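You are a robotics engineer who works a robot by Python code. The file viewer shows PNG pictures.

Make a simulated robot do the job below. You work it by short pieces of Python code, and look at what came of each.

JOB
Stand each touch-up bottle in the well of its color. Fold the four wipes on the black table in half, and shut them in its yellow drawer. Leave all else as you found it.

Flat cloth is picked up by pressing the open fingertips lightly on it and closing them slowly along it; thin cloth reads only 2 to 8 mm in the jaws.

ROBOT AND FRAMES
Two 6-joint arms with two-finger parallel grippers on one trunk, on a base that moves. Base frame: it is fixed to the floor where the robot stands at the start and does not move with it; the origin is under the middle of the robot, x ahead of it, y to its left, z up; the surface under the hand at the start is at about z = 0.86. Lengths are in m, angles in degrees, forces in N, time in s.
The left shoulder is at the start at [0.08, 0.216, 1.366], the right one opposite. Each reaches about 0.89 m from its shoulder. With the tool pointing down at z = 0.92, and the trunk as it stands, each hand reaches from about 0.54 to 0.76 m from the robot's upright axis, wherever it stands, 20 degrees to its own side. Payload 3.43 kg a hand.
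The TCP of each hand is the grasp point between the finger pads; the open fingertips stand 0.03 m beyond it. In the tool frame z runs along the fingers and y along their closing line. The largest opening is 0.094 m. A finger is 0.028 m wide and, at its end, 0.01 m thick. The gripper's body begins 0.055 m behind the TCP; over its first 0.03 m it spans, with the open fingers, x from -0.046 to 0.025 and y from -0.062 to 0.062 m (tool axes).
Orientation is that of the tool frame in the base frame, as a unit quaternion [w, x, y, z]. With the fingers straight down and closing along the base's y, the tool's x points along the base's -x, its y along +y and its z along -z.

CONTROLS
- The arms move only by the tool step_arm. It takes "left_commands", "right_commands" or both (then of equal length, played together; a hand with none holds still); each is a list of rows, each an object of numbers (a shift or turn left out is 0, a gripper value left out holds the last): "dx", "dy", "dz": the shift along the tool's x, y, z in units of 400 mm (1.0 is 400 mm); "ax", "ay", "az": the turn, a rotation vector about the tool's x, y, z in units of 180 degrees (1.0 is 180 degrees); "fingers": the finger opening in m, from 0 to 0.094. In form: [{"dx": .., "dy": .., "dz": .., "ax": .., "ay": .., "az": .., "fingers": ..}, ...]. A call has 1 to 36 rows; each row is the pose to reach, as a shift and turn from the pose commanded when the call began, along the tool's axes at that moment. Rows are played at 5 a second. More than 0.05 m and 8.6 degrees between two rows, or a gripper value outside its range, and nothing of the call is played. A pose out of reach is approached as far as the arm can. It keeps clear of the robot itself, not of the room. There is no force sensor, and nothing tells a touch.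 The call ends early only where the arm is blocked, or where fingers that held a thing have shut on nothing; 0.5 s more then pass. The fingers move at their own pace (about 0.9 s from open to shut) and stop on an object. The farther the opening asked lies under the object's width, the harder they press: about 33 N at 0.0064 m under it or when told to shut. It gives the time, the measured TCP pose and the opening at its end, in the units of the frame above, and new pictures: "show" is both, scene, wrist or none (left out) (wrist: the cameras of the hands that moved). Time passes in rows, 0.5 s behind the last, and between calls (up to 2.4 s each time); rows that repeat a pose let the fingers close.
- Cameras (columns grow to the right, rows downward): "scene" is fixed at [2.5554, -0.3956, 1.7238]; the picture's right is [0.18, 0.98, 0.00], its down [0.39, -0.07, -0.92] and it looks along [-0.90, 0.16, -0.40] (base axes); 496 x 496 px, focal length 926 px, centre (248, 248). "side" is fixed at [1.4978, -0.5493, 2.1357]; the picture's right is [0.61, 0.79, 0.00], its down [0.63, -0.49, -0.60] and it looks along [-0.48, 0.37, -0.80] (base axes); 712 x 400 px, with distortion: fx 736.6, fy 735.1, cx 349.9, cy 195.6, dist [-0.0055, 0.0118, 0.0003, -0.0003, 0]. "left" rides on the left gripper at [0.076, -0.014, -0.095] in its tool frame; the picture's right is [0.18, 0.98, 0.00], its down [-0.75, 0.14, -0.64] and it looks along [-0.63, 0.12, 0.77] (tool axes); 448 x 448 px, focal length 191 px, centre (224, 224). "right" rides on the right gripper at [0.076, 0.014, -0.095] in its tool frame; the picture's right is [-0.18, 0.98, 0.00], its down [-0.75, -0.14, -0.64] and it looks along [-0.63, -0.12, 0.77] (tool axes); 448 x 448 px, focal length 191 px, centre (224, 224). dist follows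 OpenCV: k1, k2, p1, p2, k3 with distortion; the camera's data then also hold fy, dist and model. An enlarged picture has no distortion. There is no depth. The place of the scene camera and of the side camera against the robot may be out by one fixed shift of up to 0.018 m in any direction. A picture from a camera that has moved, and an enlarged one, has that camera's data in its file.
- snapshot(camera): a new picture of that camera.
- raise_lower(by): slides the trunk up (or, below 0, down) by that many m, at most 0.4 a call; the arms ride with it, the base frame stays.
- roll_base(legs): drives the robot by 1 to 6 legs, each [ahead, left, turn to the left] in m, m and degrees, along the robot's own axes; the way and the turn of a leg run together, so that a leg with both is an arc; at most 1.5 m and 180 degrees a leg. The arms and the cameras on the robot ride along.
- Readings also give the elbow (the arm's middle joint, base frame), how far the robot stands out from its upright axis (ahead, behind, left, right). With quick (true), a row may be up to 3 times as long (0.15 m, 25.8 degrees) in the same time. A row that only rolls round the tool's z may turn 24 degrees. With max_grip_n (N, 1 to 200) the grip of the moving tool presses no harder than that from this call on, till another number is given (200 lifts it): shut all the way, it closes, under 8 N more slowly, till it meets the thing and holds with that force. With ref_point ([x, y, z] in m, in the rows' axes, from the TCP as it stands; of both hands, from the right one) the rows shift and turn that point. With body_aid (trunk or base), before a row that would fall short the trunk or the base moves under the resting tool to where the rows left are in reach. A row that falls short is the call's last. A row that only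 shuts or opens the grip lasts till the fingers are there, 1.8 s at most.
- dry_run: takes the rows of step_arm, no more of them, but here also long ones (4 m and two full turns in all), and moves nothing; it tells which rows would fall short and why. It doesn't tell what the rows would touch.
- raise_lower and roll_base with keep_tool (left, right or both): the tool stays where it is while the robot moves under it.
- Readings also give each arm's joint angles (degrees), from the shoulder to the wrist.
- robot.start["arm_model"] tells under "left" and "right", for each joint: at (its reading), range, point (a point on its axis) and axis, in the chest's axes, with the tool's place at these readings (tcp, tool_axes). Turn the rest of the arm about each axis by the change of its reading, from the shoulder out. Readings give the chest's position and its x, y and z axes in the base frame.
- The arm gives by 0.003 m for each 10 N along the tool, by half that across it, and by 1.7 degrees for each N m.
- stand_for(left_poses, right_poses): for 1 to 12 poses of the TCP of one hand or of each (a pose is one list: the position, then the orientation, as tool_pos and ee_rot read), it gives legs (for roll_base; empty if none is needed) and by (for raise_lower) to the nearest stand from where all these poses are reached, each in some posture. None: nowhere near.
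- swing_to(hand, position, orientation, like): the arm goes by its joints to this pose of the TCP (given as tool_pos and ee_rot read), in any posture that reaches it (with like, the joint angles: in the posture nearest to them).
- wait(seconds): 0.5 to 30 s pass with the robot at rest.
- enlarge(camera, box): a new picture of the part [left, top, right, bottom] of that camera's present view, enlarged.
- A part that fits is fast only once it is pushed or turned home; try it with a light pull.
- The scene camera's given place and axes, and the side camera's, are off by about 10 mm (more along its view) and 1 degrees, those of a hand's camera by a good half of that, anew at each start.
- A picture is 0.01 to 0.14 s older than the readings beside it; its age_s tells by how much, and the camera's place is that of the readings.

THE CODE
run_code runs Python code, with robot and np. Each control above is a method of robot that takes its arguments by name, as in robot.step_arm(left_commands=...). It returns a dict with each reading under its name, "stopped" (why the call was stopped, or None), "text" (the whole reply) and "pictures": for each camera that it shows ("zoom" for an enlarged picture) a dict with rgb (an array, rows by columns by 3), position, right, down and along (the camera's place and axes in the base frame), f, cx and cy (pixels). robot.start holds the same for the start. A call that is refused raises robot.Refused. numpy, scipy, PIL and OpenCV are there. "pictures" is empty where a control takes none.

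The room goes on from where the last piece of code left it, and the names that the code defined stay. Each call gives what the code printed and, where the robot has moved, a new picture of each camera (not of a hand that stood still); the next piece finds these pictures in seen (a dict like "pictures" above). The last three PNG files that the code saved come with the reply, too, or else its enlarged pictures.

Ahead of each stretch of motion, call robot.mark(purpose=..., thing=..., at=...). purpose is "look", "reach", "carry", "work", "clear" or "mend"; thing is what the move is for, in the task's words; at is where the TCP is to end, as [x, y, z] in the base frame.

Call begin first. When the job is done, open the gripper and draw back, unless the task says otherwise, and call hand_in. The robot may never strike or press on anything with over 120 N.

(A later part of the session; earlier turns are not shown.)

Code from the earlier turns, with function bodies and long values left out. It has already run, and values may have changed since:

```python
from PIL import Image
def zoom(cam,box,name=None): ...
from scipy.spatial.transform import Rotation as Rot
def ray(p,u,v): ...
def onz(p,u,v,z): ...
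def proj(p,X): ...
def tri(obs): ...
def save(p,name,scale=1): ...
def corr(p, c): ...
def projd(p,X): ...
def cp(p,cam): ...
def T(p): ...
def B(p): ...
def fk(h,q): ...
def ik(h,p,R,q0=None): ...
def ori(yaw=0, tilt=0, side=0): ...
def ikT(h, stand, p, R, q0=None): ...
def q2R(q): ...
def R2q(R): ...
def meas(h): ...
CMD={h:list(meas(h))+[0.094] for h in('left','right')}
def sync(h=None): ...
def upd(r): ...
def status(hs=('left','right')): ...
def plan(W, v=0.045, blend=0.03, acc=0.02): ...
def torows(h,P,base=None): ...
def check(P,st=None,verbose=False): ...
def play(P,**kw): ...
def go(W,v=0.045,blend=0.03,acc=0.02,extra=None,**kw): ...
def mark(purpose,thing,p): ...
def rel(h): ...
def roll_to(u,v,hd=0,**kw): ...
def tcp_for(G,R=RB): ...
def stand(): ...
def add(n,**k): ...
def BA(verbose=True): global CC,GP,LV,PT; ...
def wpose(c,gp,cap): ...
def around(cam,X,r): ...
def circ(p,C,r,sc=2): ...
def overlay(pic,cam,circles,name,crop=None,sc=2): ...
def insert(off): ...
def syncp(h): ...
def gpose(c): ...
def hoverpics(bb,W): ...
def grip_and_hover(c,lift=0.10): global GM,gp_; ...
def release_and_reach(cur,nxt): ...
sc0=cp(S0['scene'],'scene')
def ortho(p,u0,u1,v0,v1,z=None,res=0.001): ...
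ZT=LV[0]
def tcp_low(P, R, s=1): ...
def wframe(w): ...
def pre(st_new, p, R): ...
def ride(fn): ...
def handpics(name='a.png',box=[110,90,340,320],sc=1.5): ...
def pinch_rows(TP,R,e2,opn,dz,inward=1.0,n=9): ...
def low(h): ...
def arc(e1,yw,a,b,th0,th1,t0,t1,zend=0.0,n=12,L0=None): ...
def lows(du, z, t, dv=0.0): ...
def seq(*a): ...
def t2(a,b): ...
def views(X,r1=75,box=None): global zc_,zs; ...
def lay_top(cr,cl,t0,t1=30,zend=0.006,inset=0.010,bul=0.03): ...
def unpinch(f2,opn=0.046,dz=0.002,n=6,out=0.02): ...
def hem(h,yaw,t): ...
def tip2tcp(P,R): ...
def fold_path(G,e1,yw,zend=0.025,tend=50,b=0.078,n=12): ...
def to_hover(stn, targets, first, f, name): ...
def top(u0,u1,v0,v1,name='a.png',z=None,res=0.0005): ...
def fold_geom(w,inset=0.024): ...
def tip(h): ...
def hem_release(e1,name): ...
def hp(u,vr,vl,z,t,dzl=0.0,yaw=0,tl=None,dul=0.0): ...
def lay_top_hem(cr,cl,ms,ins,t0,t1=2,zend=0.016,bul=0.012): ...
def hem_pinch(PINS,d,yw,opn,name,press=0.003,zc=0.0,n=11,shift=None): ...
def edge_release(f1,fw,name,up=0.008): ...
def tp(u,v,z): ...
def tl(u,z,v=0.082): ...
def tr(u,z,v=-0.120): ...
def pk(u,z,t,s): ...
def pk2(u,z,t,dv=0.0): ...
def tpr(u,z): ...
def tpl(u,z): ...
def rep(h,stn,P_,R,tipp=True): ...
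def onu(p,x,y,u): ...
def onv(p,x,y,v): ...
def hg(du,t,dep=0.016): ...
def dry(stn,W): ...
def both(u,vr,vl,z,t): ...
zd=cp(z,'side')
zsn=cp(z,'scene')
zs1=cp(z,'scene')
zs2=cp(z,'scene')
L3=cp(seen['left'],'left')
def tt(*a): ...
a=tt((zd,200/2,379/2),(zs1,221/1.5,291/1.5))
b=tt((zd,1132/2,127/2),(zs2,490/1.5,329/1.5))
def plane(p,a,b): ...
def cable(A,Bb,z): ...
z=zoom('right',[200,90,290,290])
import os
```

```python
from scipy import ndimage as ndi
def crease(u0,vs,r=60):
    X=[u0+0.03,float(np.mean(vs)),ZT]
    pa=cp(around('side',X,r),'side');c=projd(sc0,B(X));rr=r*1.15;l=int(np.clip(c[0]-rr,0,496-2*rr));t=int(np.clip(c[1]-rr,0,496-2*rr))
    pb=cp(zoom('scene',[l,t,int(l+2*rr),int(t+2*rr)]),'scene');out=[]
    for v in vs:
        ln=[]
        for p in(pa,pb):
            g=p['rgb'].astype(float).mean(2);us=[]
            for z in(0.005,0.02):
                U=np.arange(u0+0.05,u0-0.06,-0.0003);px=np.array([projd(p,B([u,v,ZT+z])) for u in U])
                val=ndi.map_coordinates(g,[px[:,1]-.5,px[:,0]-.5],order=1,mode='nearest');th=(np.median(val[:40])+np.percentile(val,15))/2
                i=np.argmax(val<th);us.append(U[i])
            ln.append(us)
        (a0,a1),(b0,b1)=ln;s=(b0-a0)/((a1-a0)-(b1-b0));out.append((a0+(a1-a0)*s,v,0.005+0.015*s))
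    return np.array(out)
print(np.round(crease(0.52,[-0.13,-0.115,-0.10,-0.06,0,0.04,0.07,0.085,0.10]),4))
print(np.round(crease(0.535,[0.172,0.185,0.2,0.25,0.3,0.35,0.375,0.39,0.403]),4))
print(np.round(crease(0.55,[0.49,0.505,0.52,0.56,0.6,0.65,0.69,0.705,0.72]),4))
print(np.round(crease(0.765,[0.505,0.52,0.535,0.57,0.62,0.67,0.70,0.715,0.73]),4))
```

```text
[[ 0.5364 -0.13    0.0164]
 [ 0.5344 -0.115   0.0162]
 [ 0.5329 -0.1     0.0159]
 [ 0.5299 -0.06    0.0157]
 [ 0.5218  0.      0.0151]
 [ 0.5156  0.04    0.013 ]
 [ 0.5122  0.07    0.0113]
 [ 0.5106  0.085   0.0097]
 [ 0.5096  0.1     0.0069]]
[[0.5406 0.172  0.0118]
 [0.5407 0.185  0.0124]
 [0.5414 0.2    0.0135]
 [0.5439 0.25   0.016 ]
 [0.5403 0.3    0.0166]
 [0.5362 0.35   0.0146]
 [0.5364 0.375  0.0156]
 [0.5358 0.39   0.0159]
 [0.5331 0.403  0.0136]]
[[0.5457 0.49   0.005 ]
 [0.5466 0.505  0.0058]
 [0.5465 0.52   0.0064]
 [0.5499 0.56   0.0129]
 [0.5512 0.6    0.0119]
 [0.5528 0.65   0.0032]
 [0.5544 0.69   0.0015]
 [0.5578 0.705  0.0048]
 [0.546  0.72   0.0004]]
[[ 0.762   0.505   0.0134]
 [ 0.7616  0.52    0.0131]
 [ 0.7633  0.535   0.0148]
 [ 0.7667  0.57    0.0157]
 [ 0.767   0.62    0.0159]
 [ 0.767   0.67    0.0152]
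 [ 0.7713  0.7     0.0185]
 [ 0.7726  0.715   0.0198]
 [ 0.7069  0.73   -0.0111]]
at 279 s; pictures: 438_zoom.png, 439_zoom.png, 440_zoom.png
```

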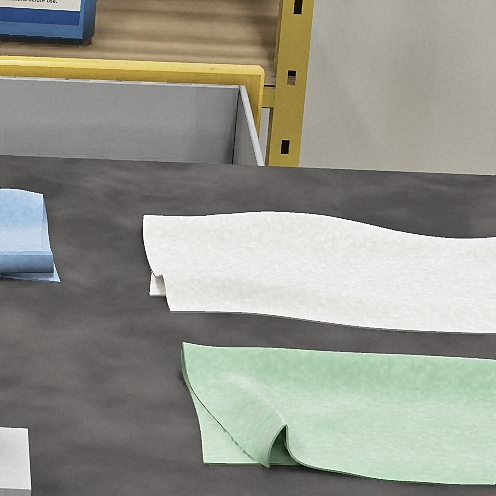

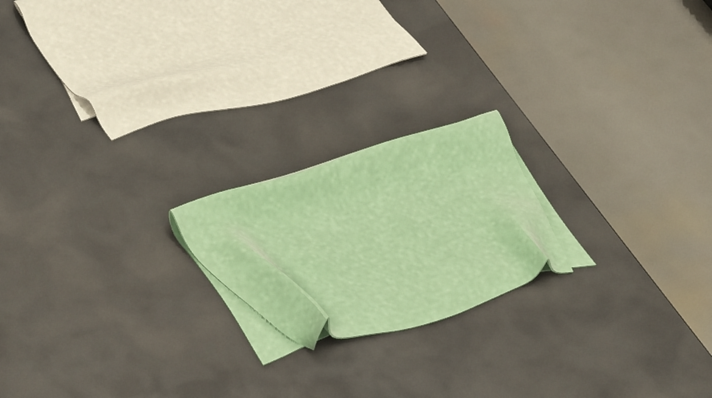

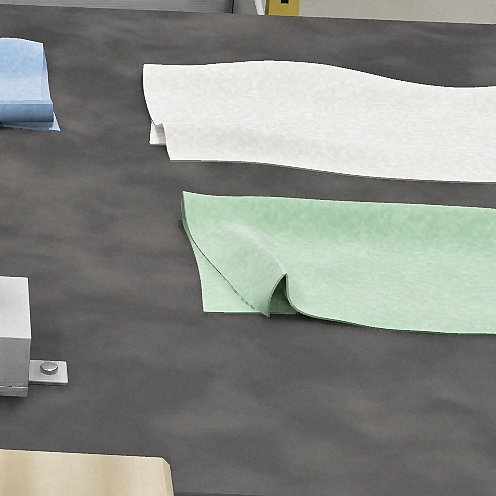

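```python
def cg(h,uc,v,yaw,ins=0.014,g=0.026,t=45,za=0.006):
    # lower fingertip's inner edge 'ins' past the crease, za above the cloth level
    R=hem(h,yaw,t);Rz=Rot.from_euler('z',yaw,degrees=True).as_matrix();c=Rz@[np.cos(np.radians(t)),0,np.sin(np.radians(t))]
    A=np.array([uc,v,ZT+za])+Rz@[ins,0,0];return (tip2tcp(A+c*g/2,R),R,g)
GP={'right':(0.534,-0.108,5),'left':(0.512,0.072,6)}
syncp('right')
pl,Rl,_=CMD['left'];pl=pl.copy()
mark('clear','yellow drawer',pl+[0,0,0.06])
play({'left':[(pl,Rl,0.022)]})
R1=hem('left',2,18);R2_=hem('left',5,40)
pr=CMD['right'][0].copy();Rr=CMD['right'][1]
W={'left':[(pl-Rl[:,2]*0.055,Rl,0.022),(tip2tcp([0.26,0.20,ZT+0.05],R1),R1,0.026),cg('left',*GP['left'],ins=-0.05,za=0.03),cg('left',*GP['left'],ins=-0.02,za=0.009)],
   'right':[(pr,Rr,None),(tip2tcp([0.50,-0.108,ZT+0.075],hem('right',3,18)),hem('right',3,18),0.036),cg('right',*GP['right'],ins=-0.05,za=0.03),cg('right',*GP['right'],ins=-0.02,za=0.009)]}
P=plan(W,v=[0.03,0.045,0.04,0.015],blend=[0.025,0.06,0.02,0]);assert check(P,verbose=True)
d=robot.dry_run(**{h+'_commands':torows(h,P[h]) for h in P});print(d['text'][:200]);assert d['text'].startswith('every row')
mark('reach','pink wipe',W['right'][-1][0]);play(P);status()
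handpics(box=[130,90,320,280])
```

```text
left rows 15 worst 0.0 min [ -43.  -37.    0.   80.  -34. -105.  -64.] max [-26.  18.   0. 136.  -2. -67. -39.] elbow z 1.005
right rows 15 worst 0.0 min [   3.    2.    0.   70.    0. -110. -104.] max [  8.  40.   0. 107.  10. -59. -95.] elbow z 1.008
every row is in reach
left [0.4805 0.0671 0.9009] err mm [ 0.4 -1.6 -0.3] deg [-0.1  0.2 -0. ] gap 0.0248 [-40.2, 18.7, 0.0, 79.6, -33.4, -67.7, -39.4]
right [ 0.5023 -0.1115  0.9012] err mm [ 0.2 -0.7  0. ] deg [0.1 0.2 0.1] gap 0.0251 [7.3, 4.7, 0.0, 98.3, 10.3, -59.3, -104.1]
stand [-0.1023  0.1409 -0.1314  1.3693] t 283.2
at 283 s; pictures: scene, right, left, side, a.png
```

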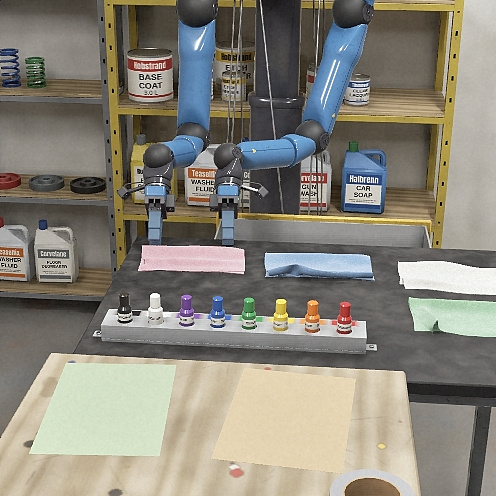

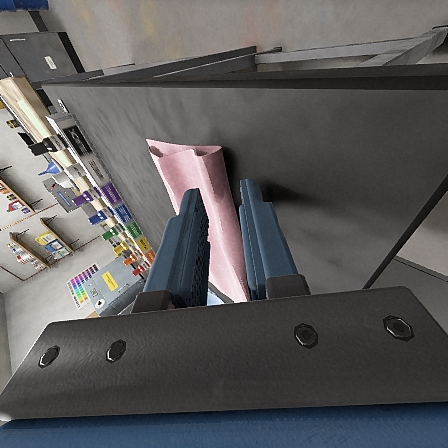

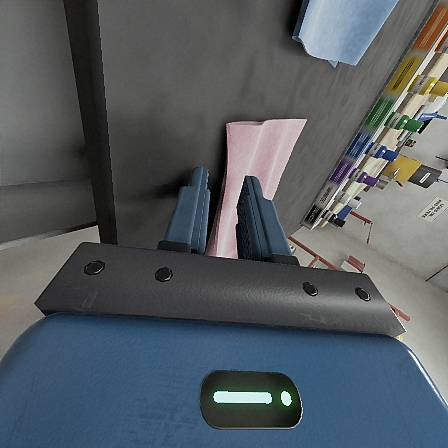

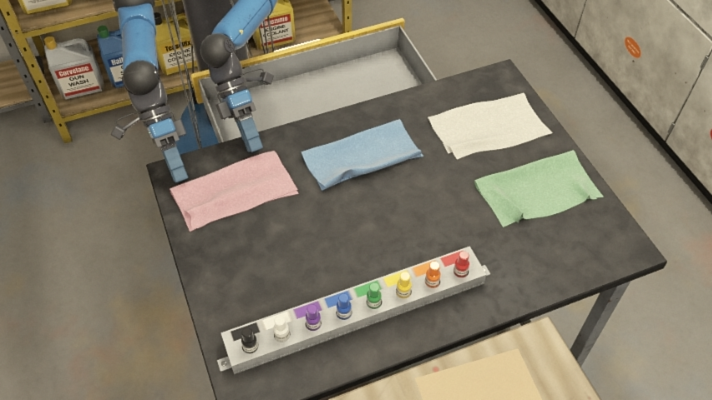

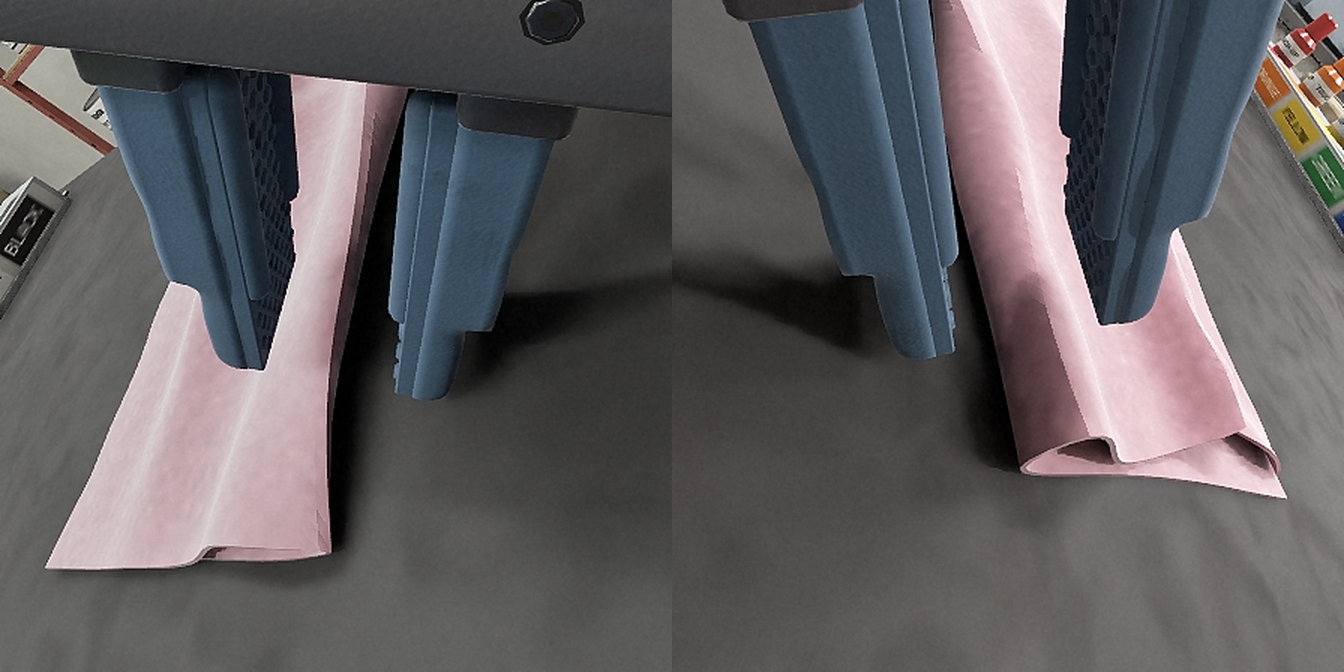

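```python
W={h:[cg(h,*GP[h],ins=-0.006,za=0.005),cg(h,*GP[h],ins=0.014,za=0.005)] for h in GP}
mark('reach','pink wipe',W['right'][-1][0])
go(W,v=0.008,blend=0.005);status()
handpics(box=[150,100,300,250])
```

```text
left [0.5142 0.0712 0.897 ] err mm [ 0.3 -1.  -0.2] deg [-0.   0.3 -0. ] gap 0.0248 [-37.3, 22.9, 0.0, 72.4, -32.6, -63.7, -40.3]
right [ 0.5356 -0.1085  0.8977] err mm [-0.3 -0.7  0.5] deg [ 0.1  0.2 -0. ] gap 0.0251 [6.3, 9.9, 0.0, 91.1, 9.6, -57.2, -103.4]
stand [-0.1028  0.1412 -0.1314  1.3693] t 284.7
at 285 s; pictures: scene, right, left, side, a.png
```

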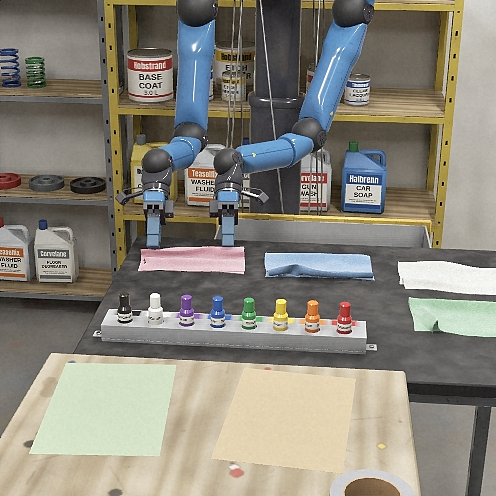

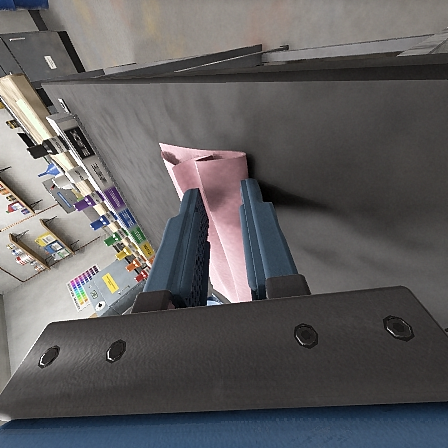

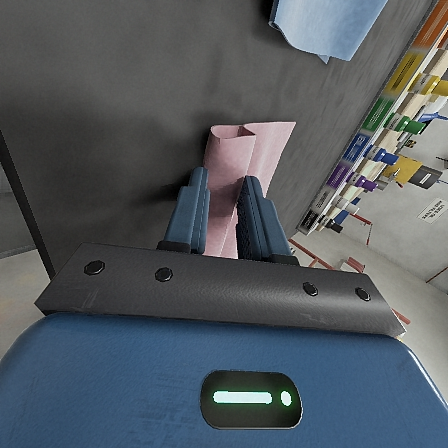

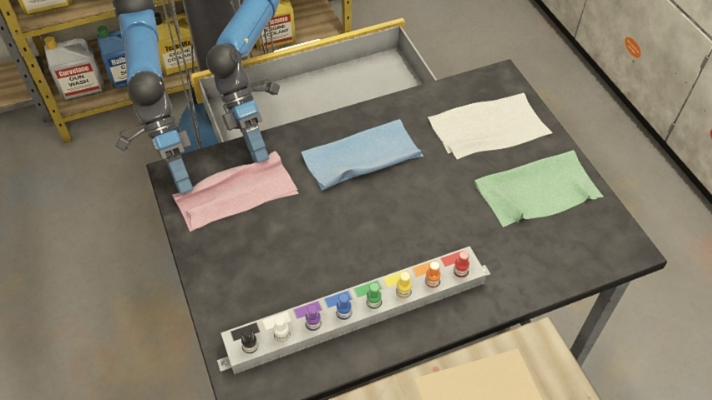

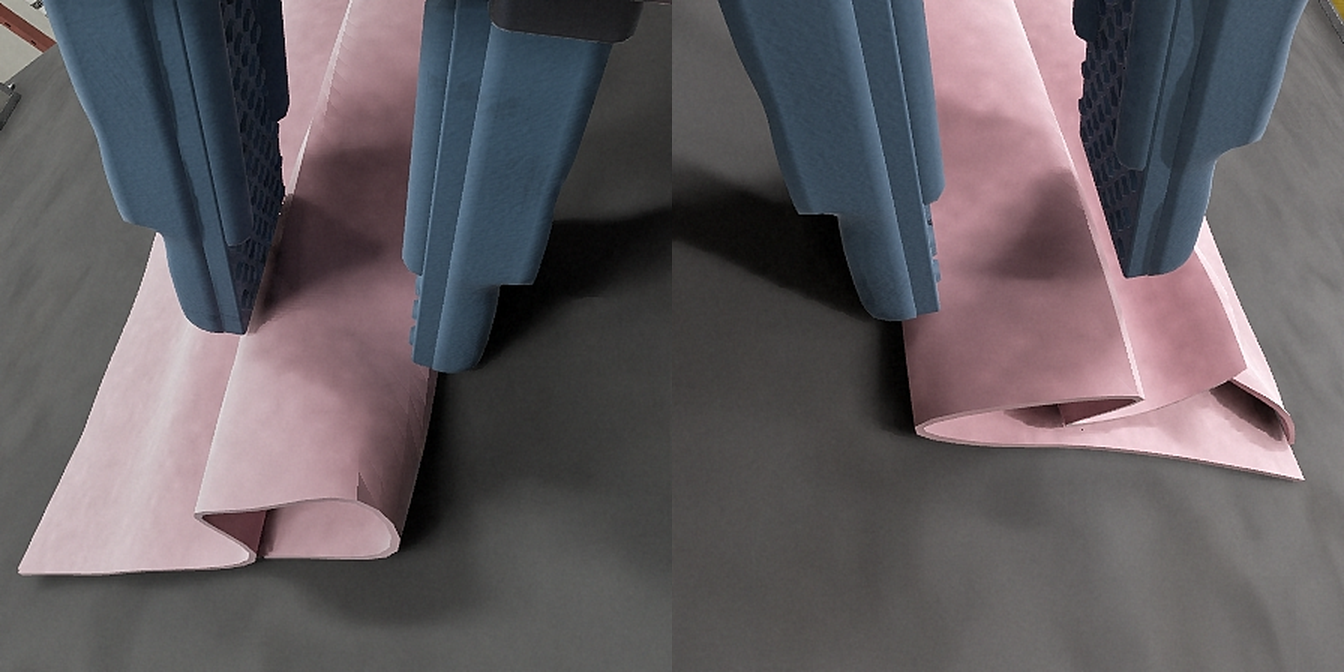

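```python
box=[150,100,300,250]
ZL=cp(zoom('left',box),'left');ZR=cp(zoom('right',box),'right')
def unr(x,y,right=False):
    x=x-672 if right else x
    return 448-x/1.5,448-y/1.5
print('left')
for x,y in((265,558),(330,557),(385,555),(400,535),(385,510),(340,497),(280,502),(197,516),(250,548),(235,565),(120,570),(20,572)): print((x,y),np.round(onv(ZL,*unr(x,y),0.111)-[0,0,ZT],4))
print('right')
for x,y in((1302,478),(1150,452),(1000,446),(917,432),(960,413),(1050,400),(1140,400),(1075,425),(1245,372)): print((x,y),np.round(onv(ZR,*unr(x,y,True),-0.135)-[0,0,ZT],4))
for h in GP:
    p,R=meas(h)[:2];t_=p+R[:,2]*0.03;c=R[:,1]*np.sign(R[2,1]);print(h,t_-c*0.0125-[0,0,ZT],t_+c*0.0125-[0,0,ZT])
views([0.55,-0.01,ZT],55)
```

```text
left
(265, 558) [ 0.5664  0.111  -0.011 ]
(330, 557) [ 0.543   0.111  -0.0055]
(385, 555) [ 0.5266  0.111  -0.0012]
(400, 535) [0.5141 0.111  0.0091]
(385, 510) [0.5077 0.111  0.0188]
(340, 497) [0.5113 0.111  0.0228]
(280, 502) [0.5257 0.111  0.0201]
(197, 516) [0.5569 0.111  0.0116]
(250, 548) [ 0.5635  0.111  -0.005 ]
(235, 565) [ 0.5866  0.111  -0.0196]
(120, 570) [ 0.6735  0.111  -0.0443]
(20, 572) [ 0.8255  0.111  -0.0847]
right
(1302, 478) [ 0.6201 -0.135   0.0136]
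(1150, 452) [ 0.5853 -0.135   0.008 ]
(1000, 446) [ 0.5624 -0.135  -0.0011]
(917, 432) [ 0.5488 -0.135  -0.003 ]
(960, 413) [ 0.5503 -0.135   0.0041]
(1050, 400) [ 0.5585 -0.135   0.0128]
(1140, 400) [ 0.5699 -0.135   0.019 ]
(1075, 425) [ 0.5673 -0.135   0.0091]
(1245, 372) [ 0.5767 -0.135   0.032 ]
right [ 0.5478 -0.1073  0.0058] [ 0.5655 -0.1058  0.0235]
left [0.5264 0.0724 0.0051] [0.5441 0.0743 0.0227]
at 285 s; pictures: b.png, c.png
```

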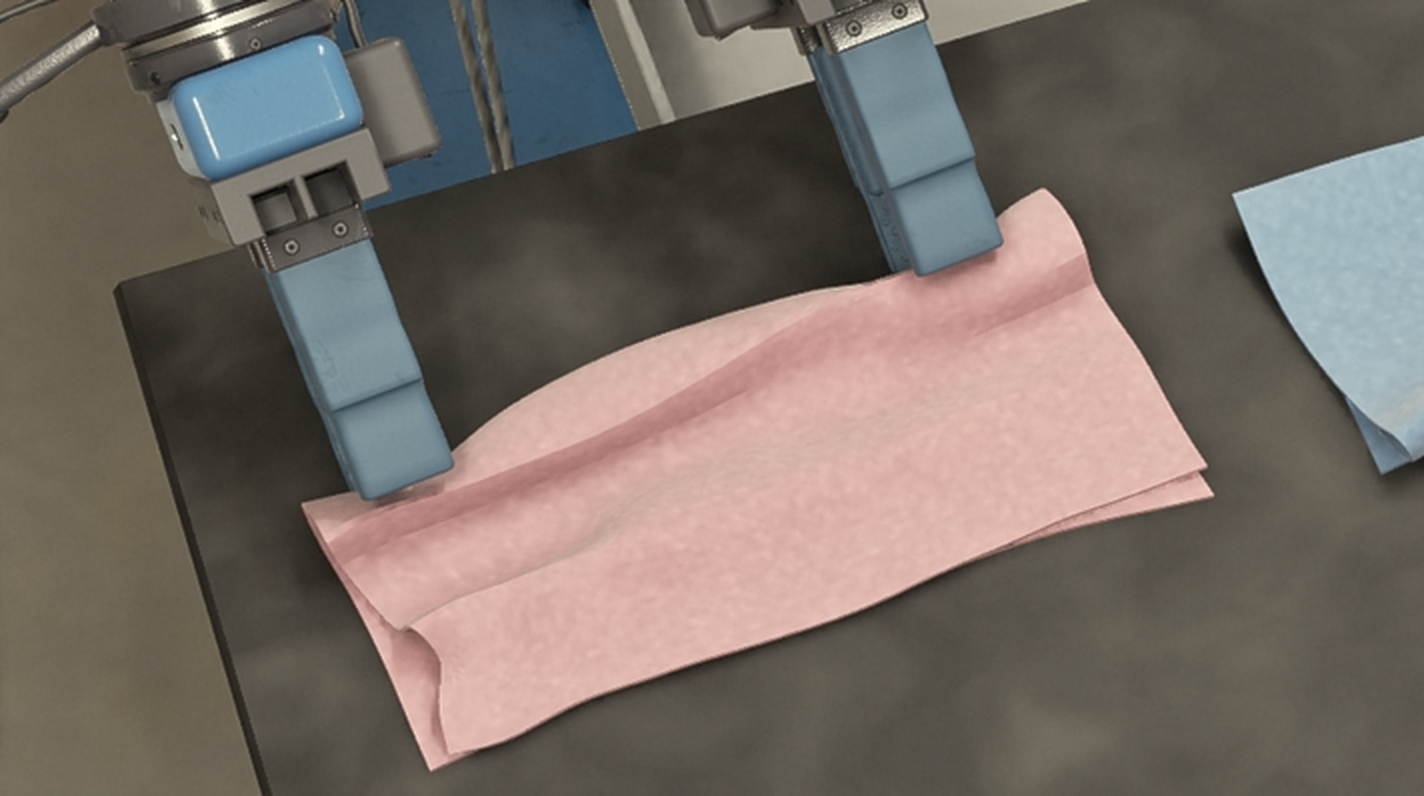

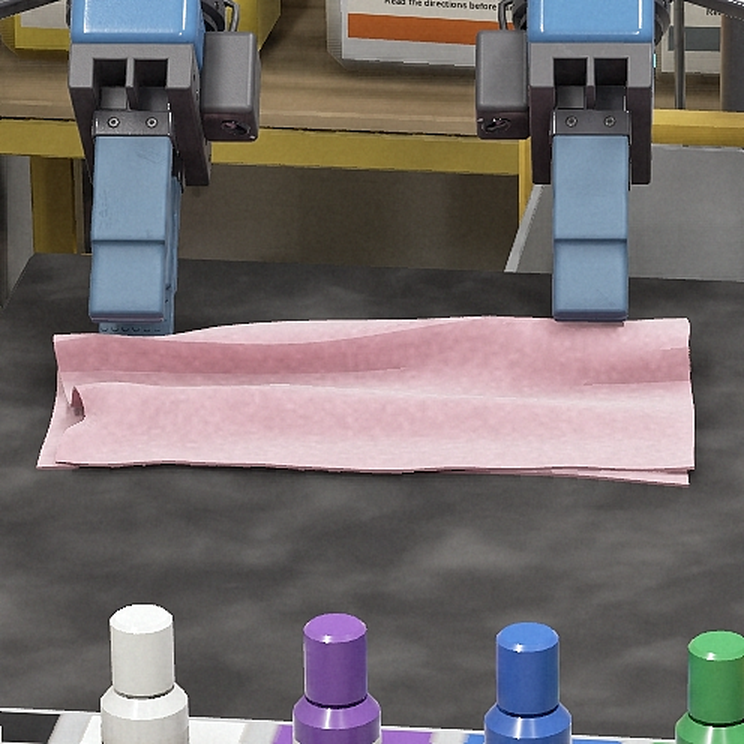

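```python
def cg2(h,uA,v,yaw,g,t,za): return cg(h,uA,v,yaw,ins=0.0,g=g,t=t,za=za)
G2={'right':(0.546,-0.107,5),'left':(0.5235,0.073,6)}
W={h:[cg2(h,*G2[h],0.042,34,0.004),cg2(h,*G2[h],0.042,10,0.0005)] for h in G2}
mark('reach','pink wipe',W['right'][-1][0])
go(W,v=0.03,blend=0.01);status()
handpics(box=[140,100,320,280]);views([0.55,-0.01,ZT],55)
```

```text
left [0.5392 0.0737 0.8957] err mm [ 0.3 -1.   0.3] deg [-0.1 -0.  -0.1] gap 0.0408 [-28.4, 44.9, 0.0, 44.4, -5.7, -81.1, -55.0]
right [ 0.5605 -0.1064  0.8961] err mm [-0.9 -0.8  0.7] deg [ 0.3  0.  -0.1] gap 0.041 [3.6, 33.3, 0.0, 65.4, 1.8, -88.8, -98.5]
stand [-0.1028  0.1411 -0.1314  1.3693] t 287.1
at 287 s; pictures: scene, right, left, side, a.png, b.png, c.png
```

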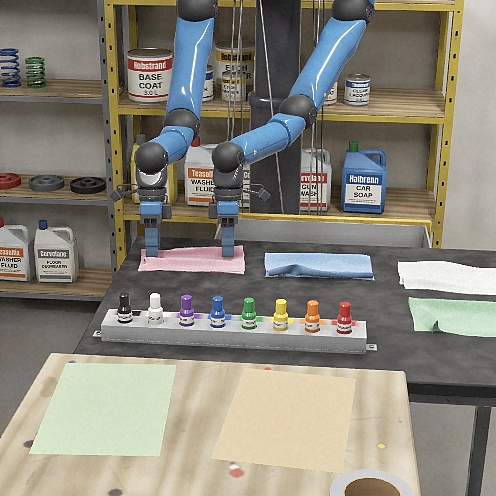

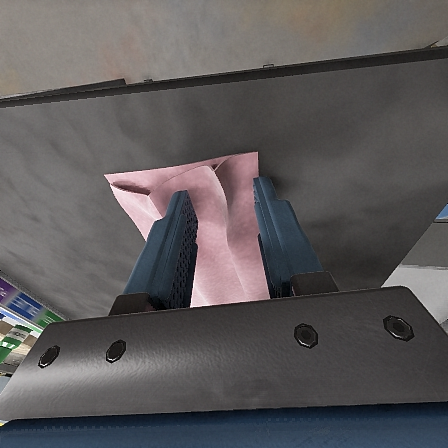

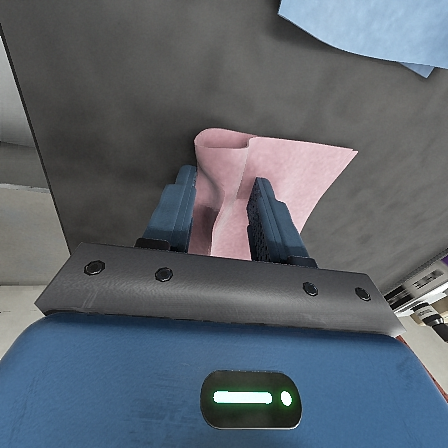

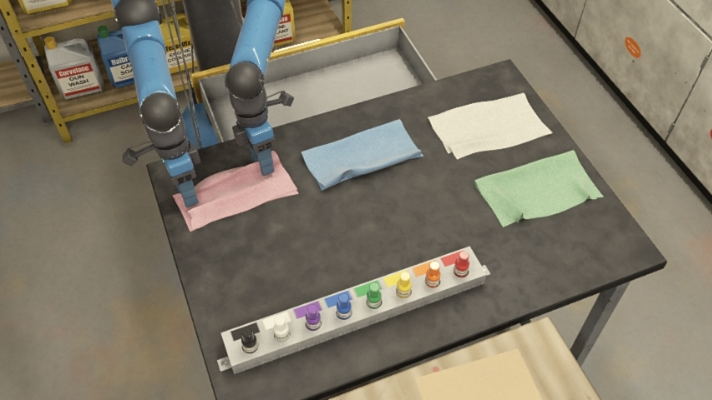

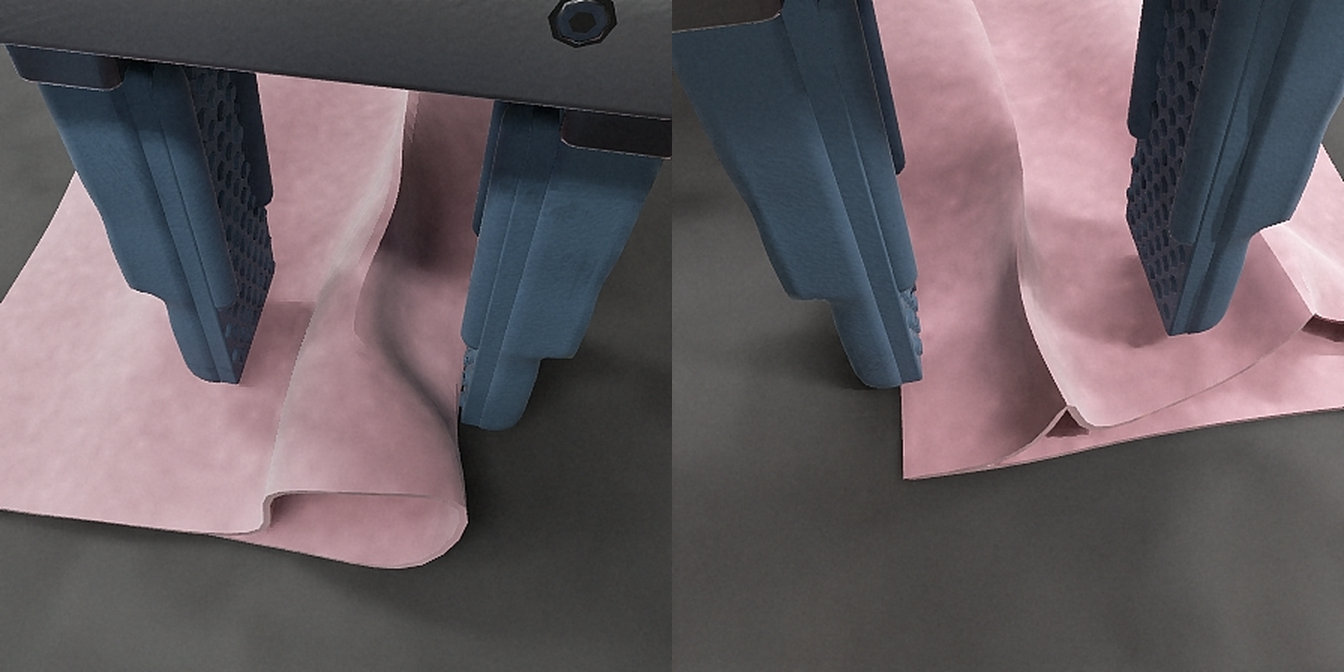

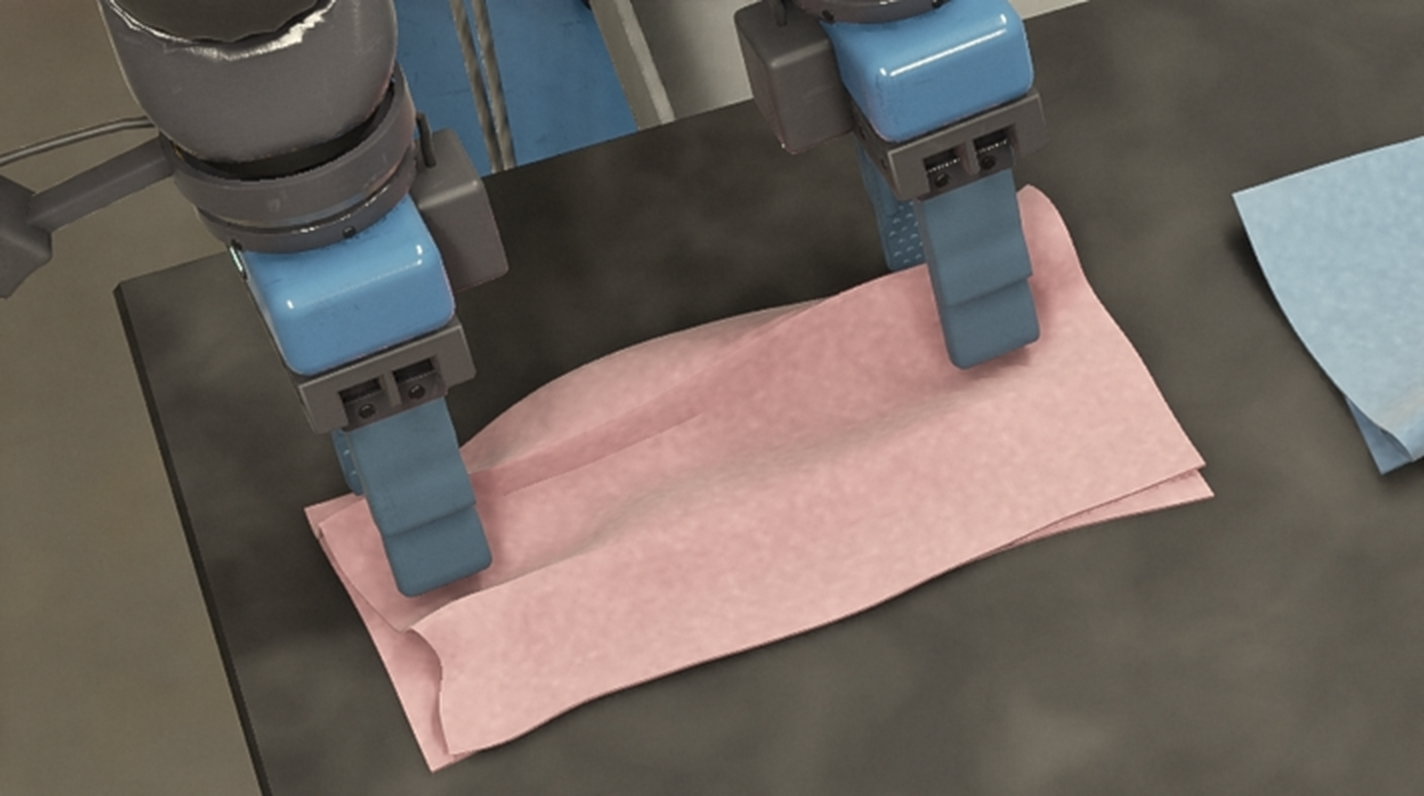

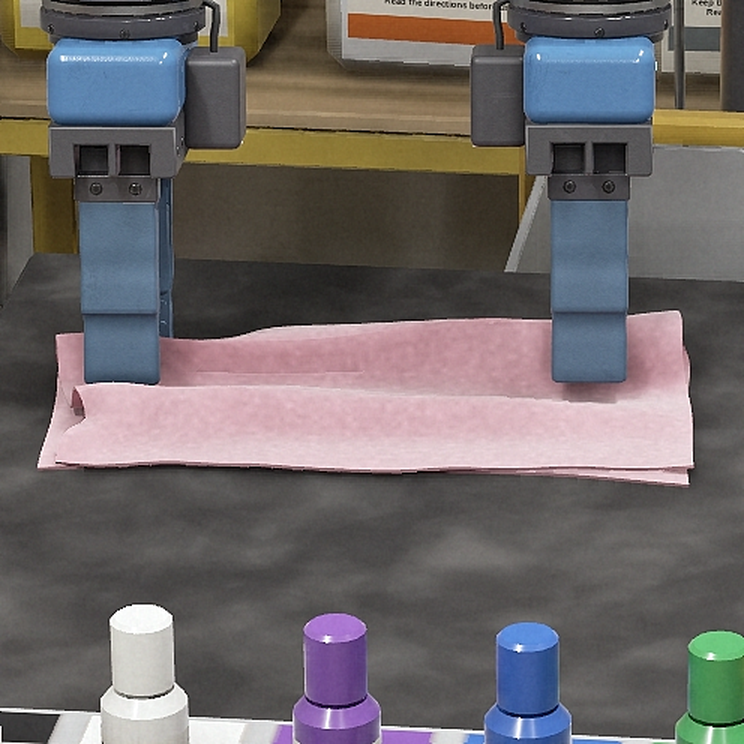

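```python
def close_crease(G,g0,t,name,za=0.0005,adv=0.005,n=7):
    P={}
    for h in G:
        u,v,yw_=G[h];P[h]=[]
        for s in np.linspace(0,1,n+1)[1:]:
            g=g0+(0.004-g0)*s;p,R,_=cg2(h,u+adv*s,v,yw_,g,t,za+0.001*s);P[h].append((p,R,float(g) if s<1 else 0.0))
        P[h]+=[(p,R,0.0)]
    mark('work',name,P['right'][-1][0]);play(P);status()
close_crease(G2,0.042,10,'pink wipe')
handpics(box=[150,110,300,260])
```

```text
left [0.5274 0.0713 0.8943] err mm [ 2.1 -1.4  1.2] deg [-0.1 -0.3 -0.1] gap 0.003 [-29.3, 42.1, 0.0, 49.3, -6.0, -82.9, -54.5]
right [ 0.547  -0.1075  0.8937] err mm [-0.8 -0.3  0.6] deg [ 0.1 -0.1 -0.1] gap 0.0024 [3.8, 30.6, 0.0, 69.5, 1.6, -90.1, -98.6]
stand [-0.1028  0.1413 -0.1258  1.3693] t 289.3
at 289 s; pictures: scene, right, left, side, a.png
```

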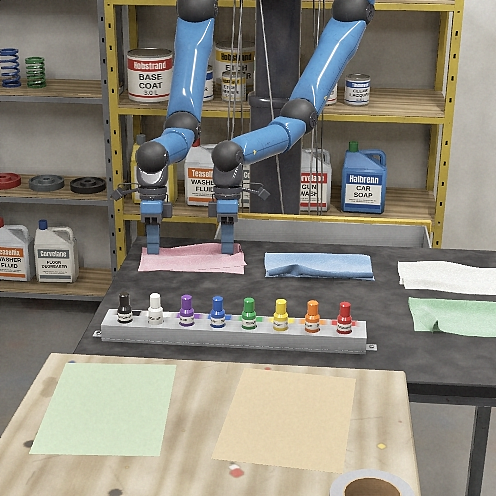

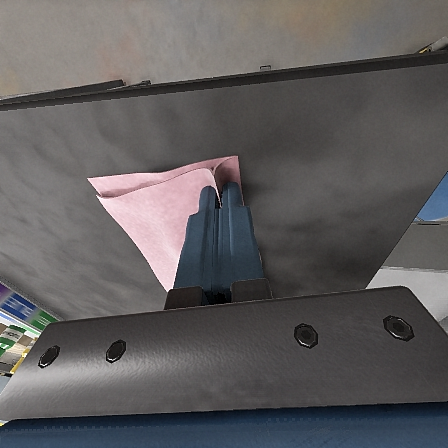

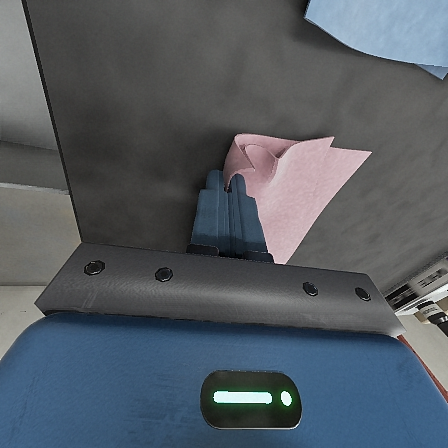

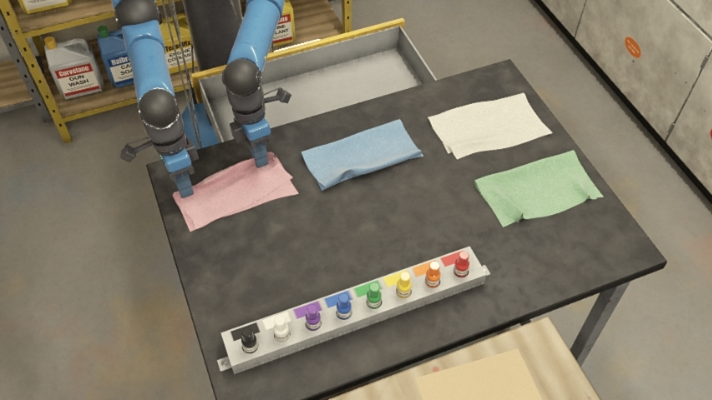

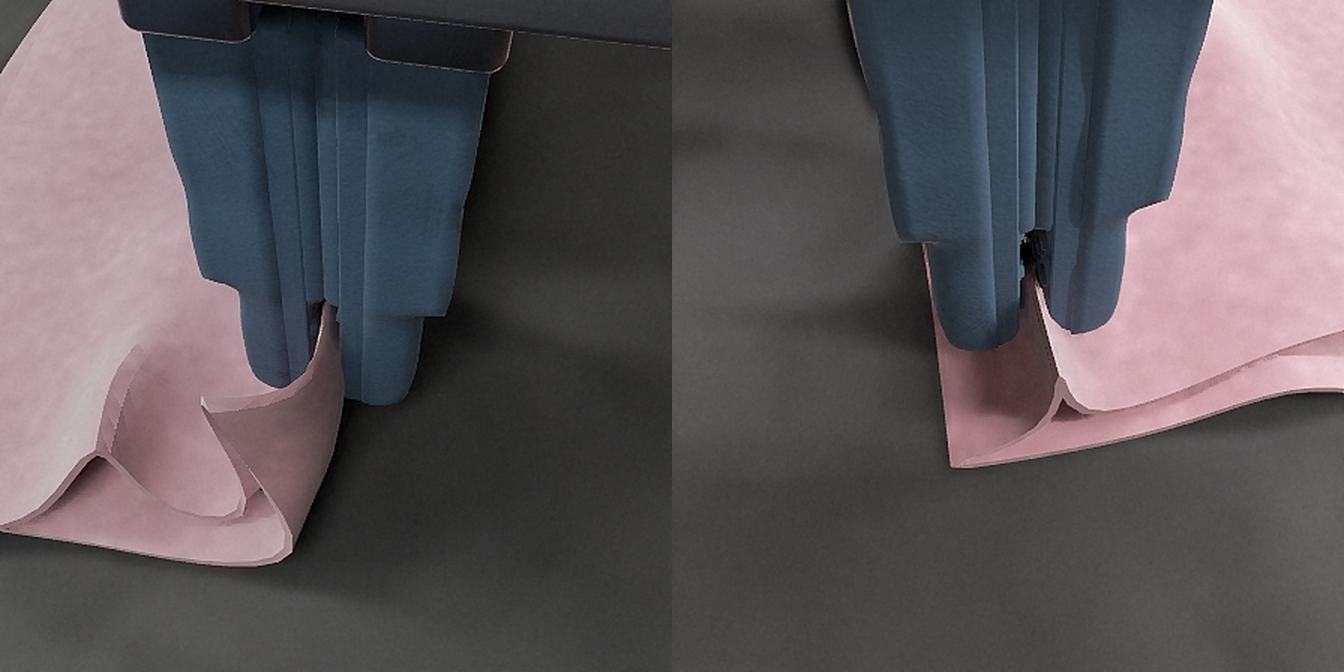

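```python
for h in('left','right'): print(tip(h)-[0,0,ZT])
OFF=(-0.093,0.089)
def cw(u,vc,z,t,dzl=0.0,yaw=0,dul=0.0): return hp(u,vc+OFF[0],vc+OFF[1],z,t,dzl=dzl,yaw=yaw,dul=dul)
W=seq(cw(0.556,-0.014,0.02,10,yaw=5,dul=-0.022),cw(0.575,-0.008,0.11,22,yaw=4,dul=-0.016),cw(0.56,0.02,0.158,28,yaw=2,dul=-0.008),cw(0.47,0.12,0.158,28))
P=plan(W,v=[0.01,0.025,0.03,0.03],blend=0.03);assert check(P,verbose=True)
mark('carry','pink wipe',W['right'][-1][0]);play(P);status()
views([0.47,0.12,ZT+0.08],80);handpics(box=[40,40,400,400])
```

```text
[0.5305 0.0732 0.0018]
[ 0.553  -0.1068  0.0018]
right rows 13 worst 0.0 min [ -15.   17.    0.   70.   -7. -107.  -99.] max [  4.  31.   0. 117.   3. -91. -79.] elbow z 1.034
left rows 13 worst 0.0 min [ -29.   19.    0.   51.  -13. -106.  -74.] max [-21.  42.   0. 114.  -6. -85. -55.] elbow z 1.038
left [0.4568 0.2081 1.0467] err mm [ 0.9 -0.9  0.5] deg [-0.1 -0.  -0.1] gap 0.0024 [-21.0, 18.9, 0.0, 114.1, -10.1, -106.3, -73.9]
right [0.4557 0.0271 1.047 ] err mm [-0.2  0.1  0.8] deg [0.2 0.2 0.2] gap 0.0024 [-14.9, 17.2, 0.0, 116.9, -7.0, -107.0, -79.0]
stand [-0.1024  0.1411 -0.1314  1.3693] t 293.1
at 295 s; pictures: scene, right, left, side, b.png, c.png, a.png
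```

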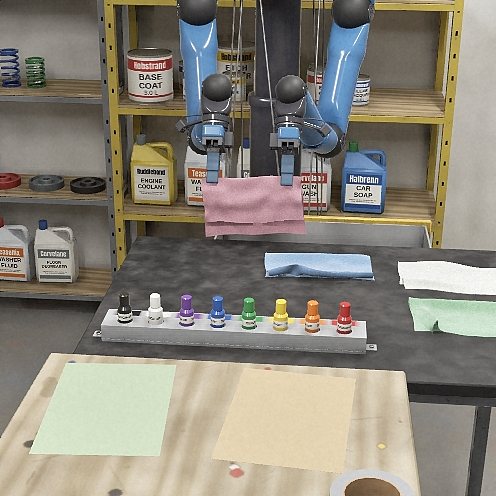

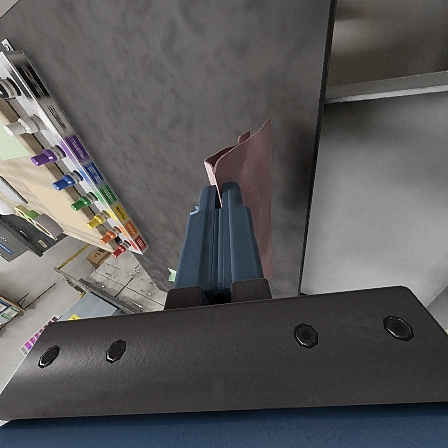

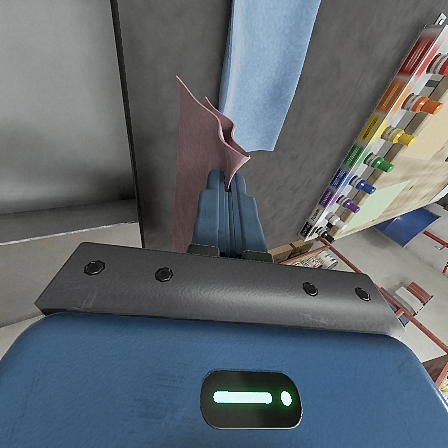

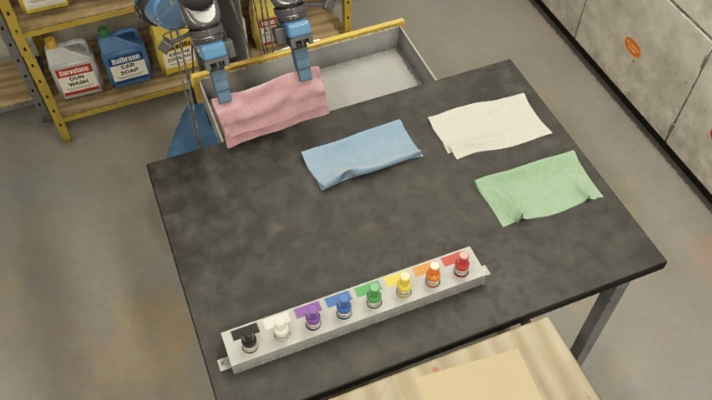

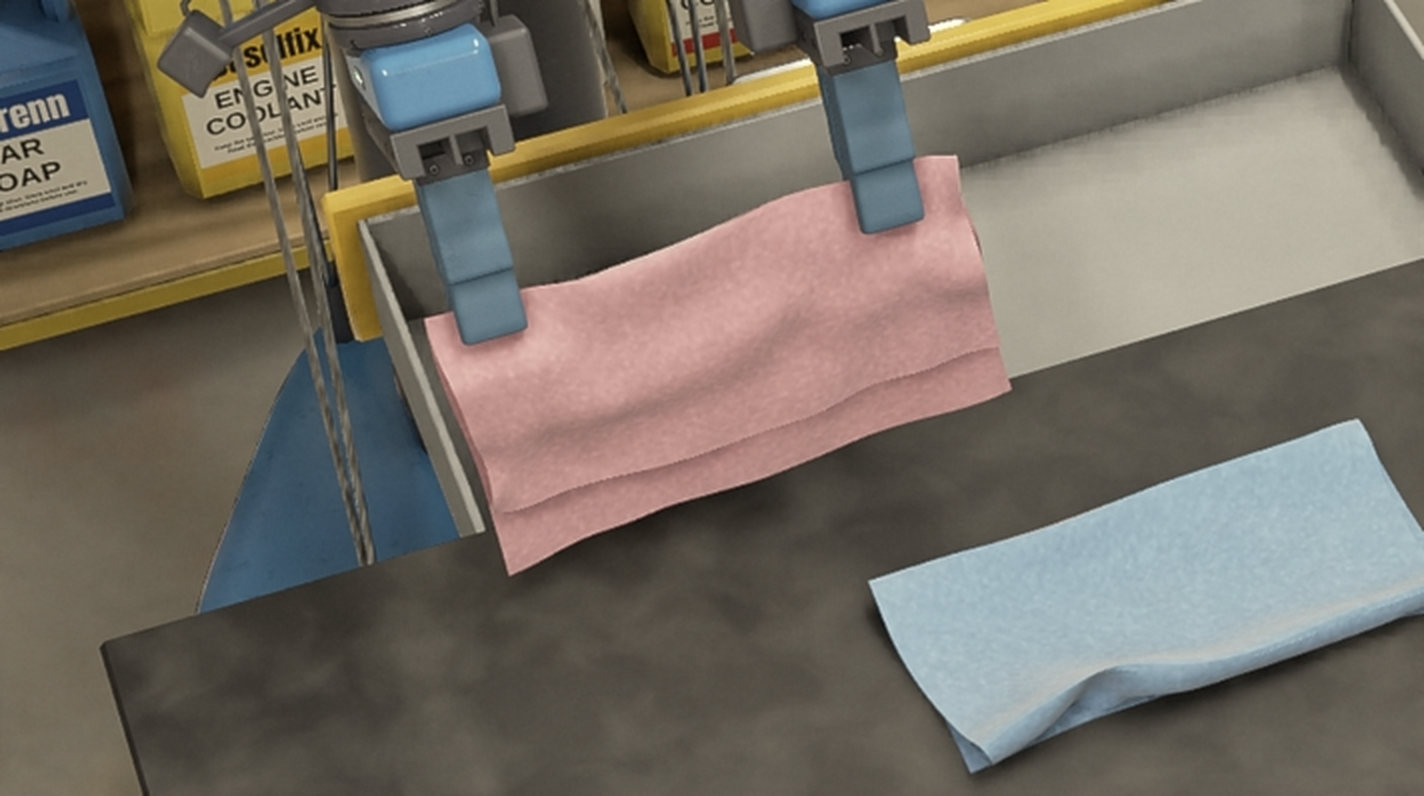

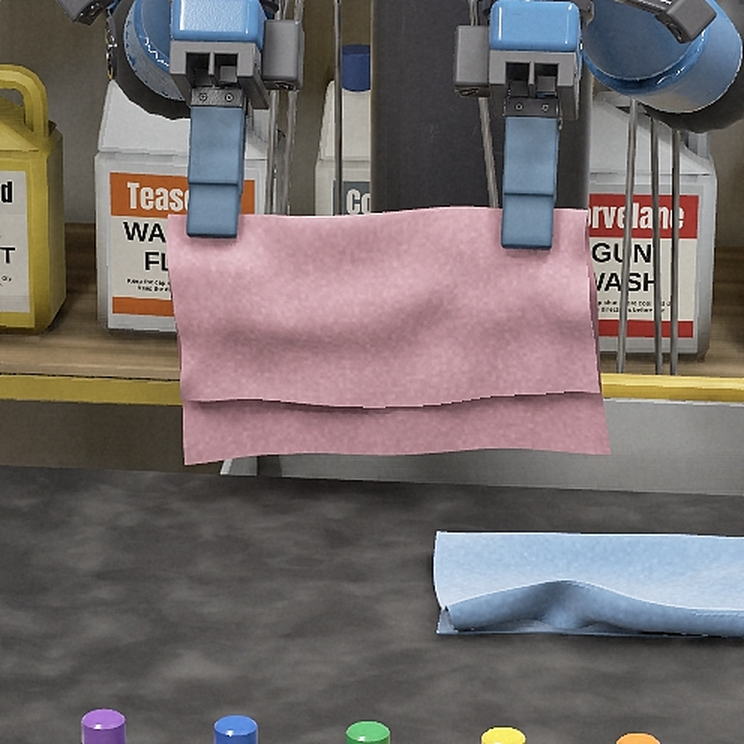

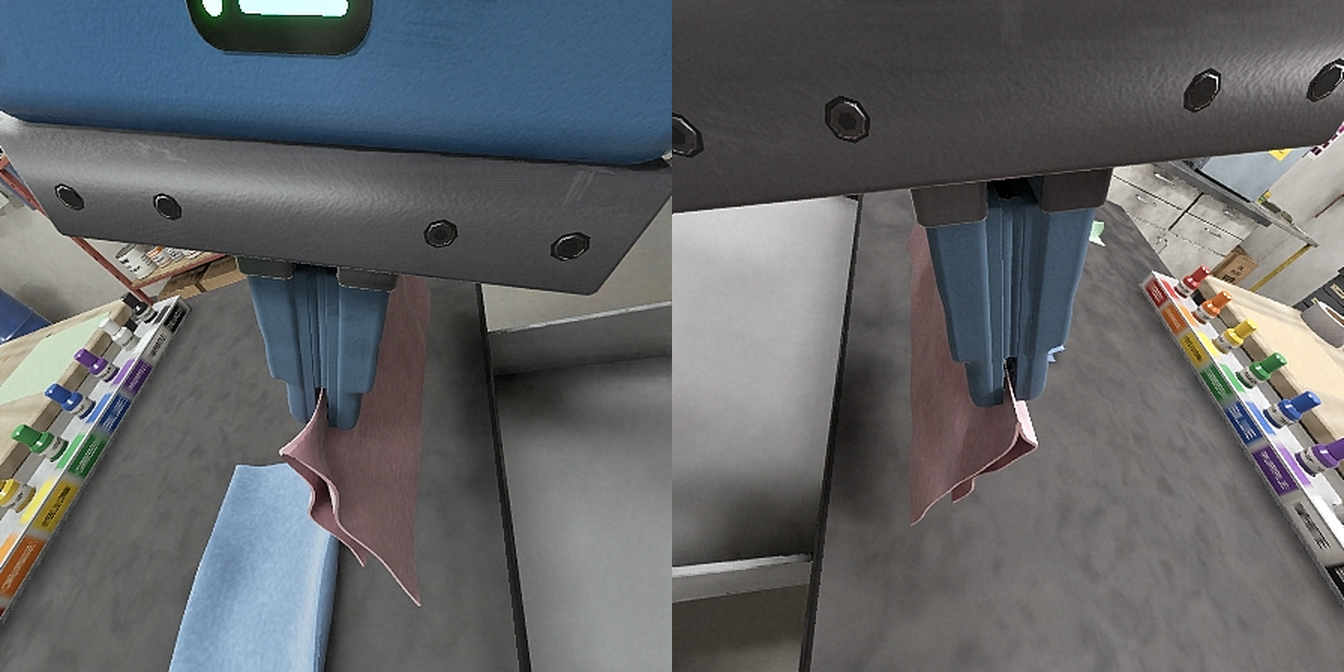

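```python
for nm,a,b in(('bot r',(510,575),(185,464)),('bot l',(1011,390),(610,455)),('top r',(498,513),(185,402)),('top l',(1000,349),(600,392)),('apex r',(425,319),(167,215)),('apex l',(958,156),(589,210)),('top mid',(760,435),(385,408)),('bot mid',(765,470),(385,456))):
    print(nm,t2(a,b))
print(tip('right')-[0,0,ZT],tip('left')-[0,0,ZT])
```

```text
bot r (array([0.4878, 0.0114, 0.0255]), array([0.0008, 0.0008]))
bot l (array([0.4764, 0.2591, 0.0376]), array([0., 0.]))
top r (array([0.4838, 0.0117, 0.063 ]), array([0.0002, 0.0002]))
top l (array([0.4882, 0.2513, 0.0802]), array([0.0011, 0.0011]))
apex r (array([0.4636, 0.0002, 0.1701]), array([0.0004, 0.0004]))
apex l (array([0.467 , 0.2421, 0.1829]), array([0.0002, 0.0002]))
top mid (array([0.4885, 0.1315, 0.0674]), array([0.0029, 0.0029]))
bot mid (array([0.4819, 0.1324, 0.0356]), array([0.0042, 0.0042]))
[0.47  0.027 0.158] [0.47  0.209 0.158]
at 295 s; pictures: none, as the robot has not moved
```

```python
z=zoom('left',[0,150,140,290]);save(z,'a.png',2);ZF=cp(z,'left')
z=zoom('side',[370,25,430,85]);save(z,'b.png',1.5);ZF2=cp(z,'side');print(z['rgb'].shape)
```

```text
(398, 712, 3)
at 295 s; pictures: a.png, b.png
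```

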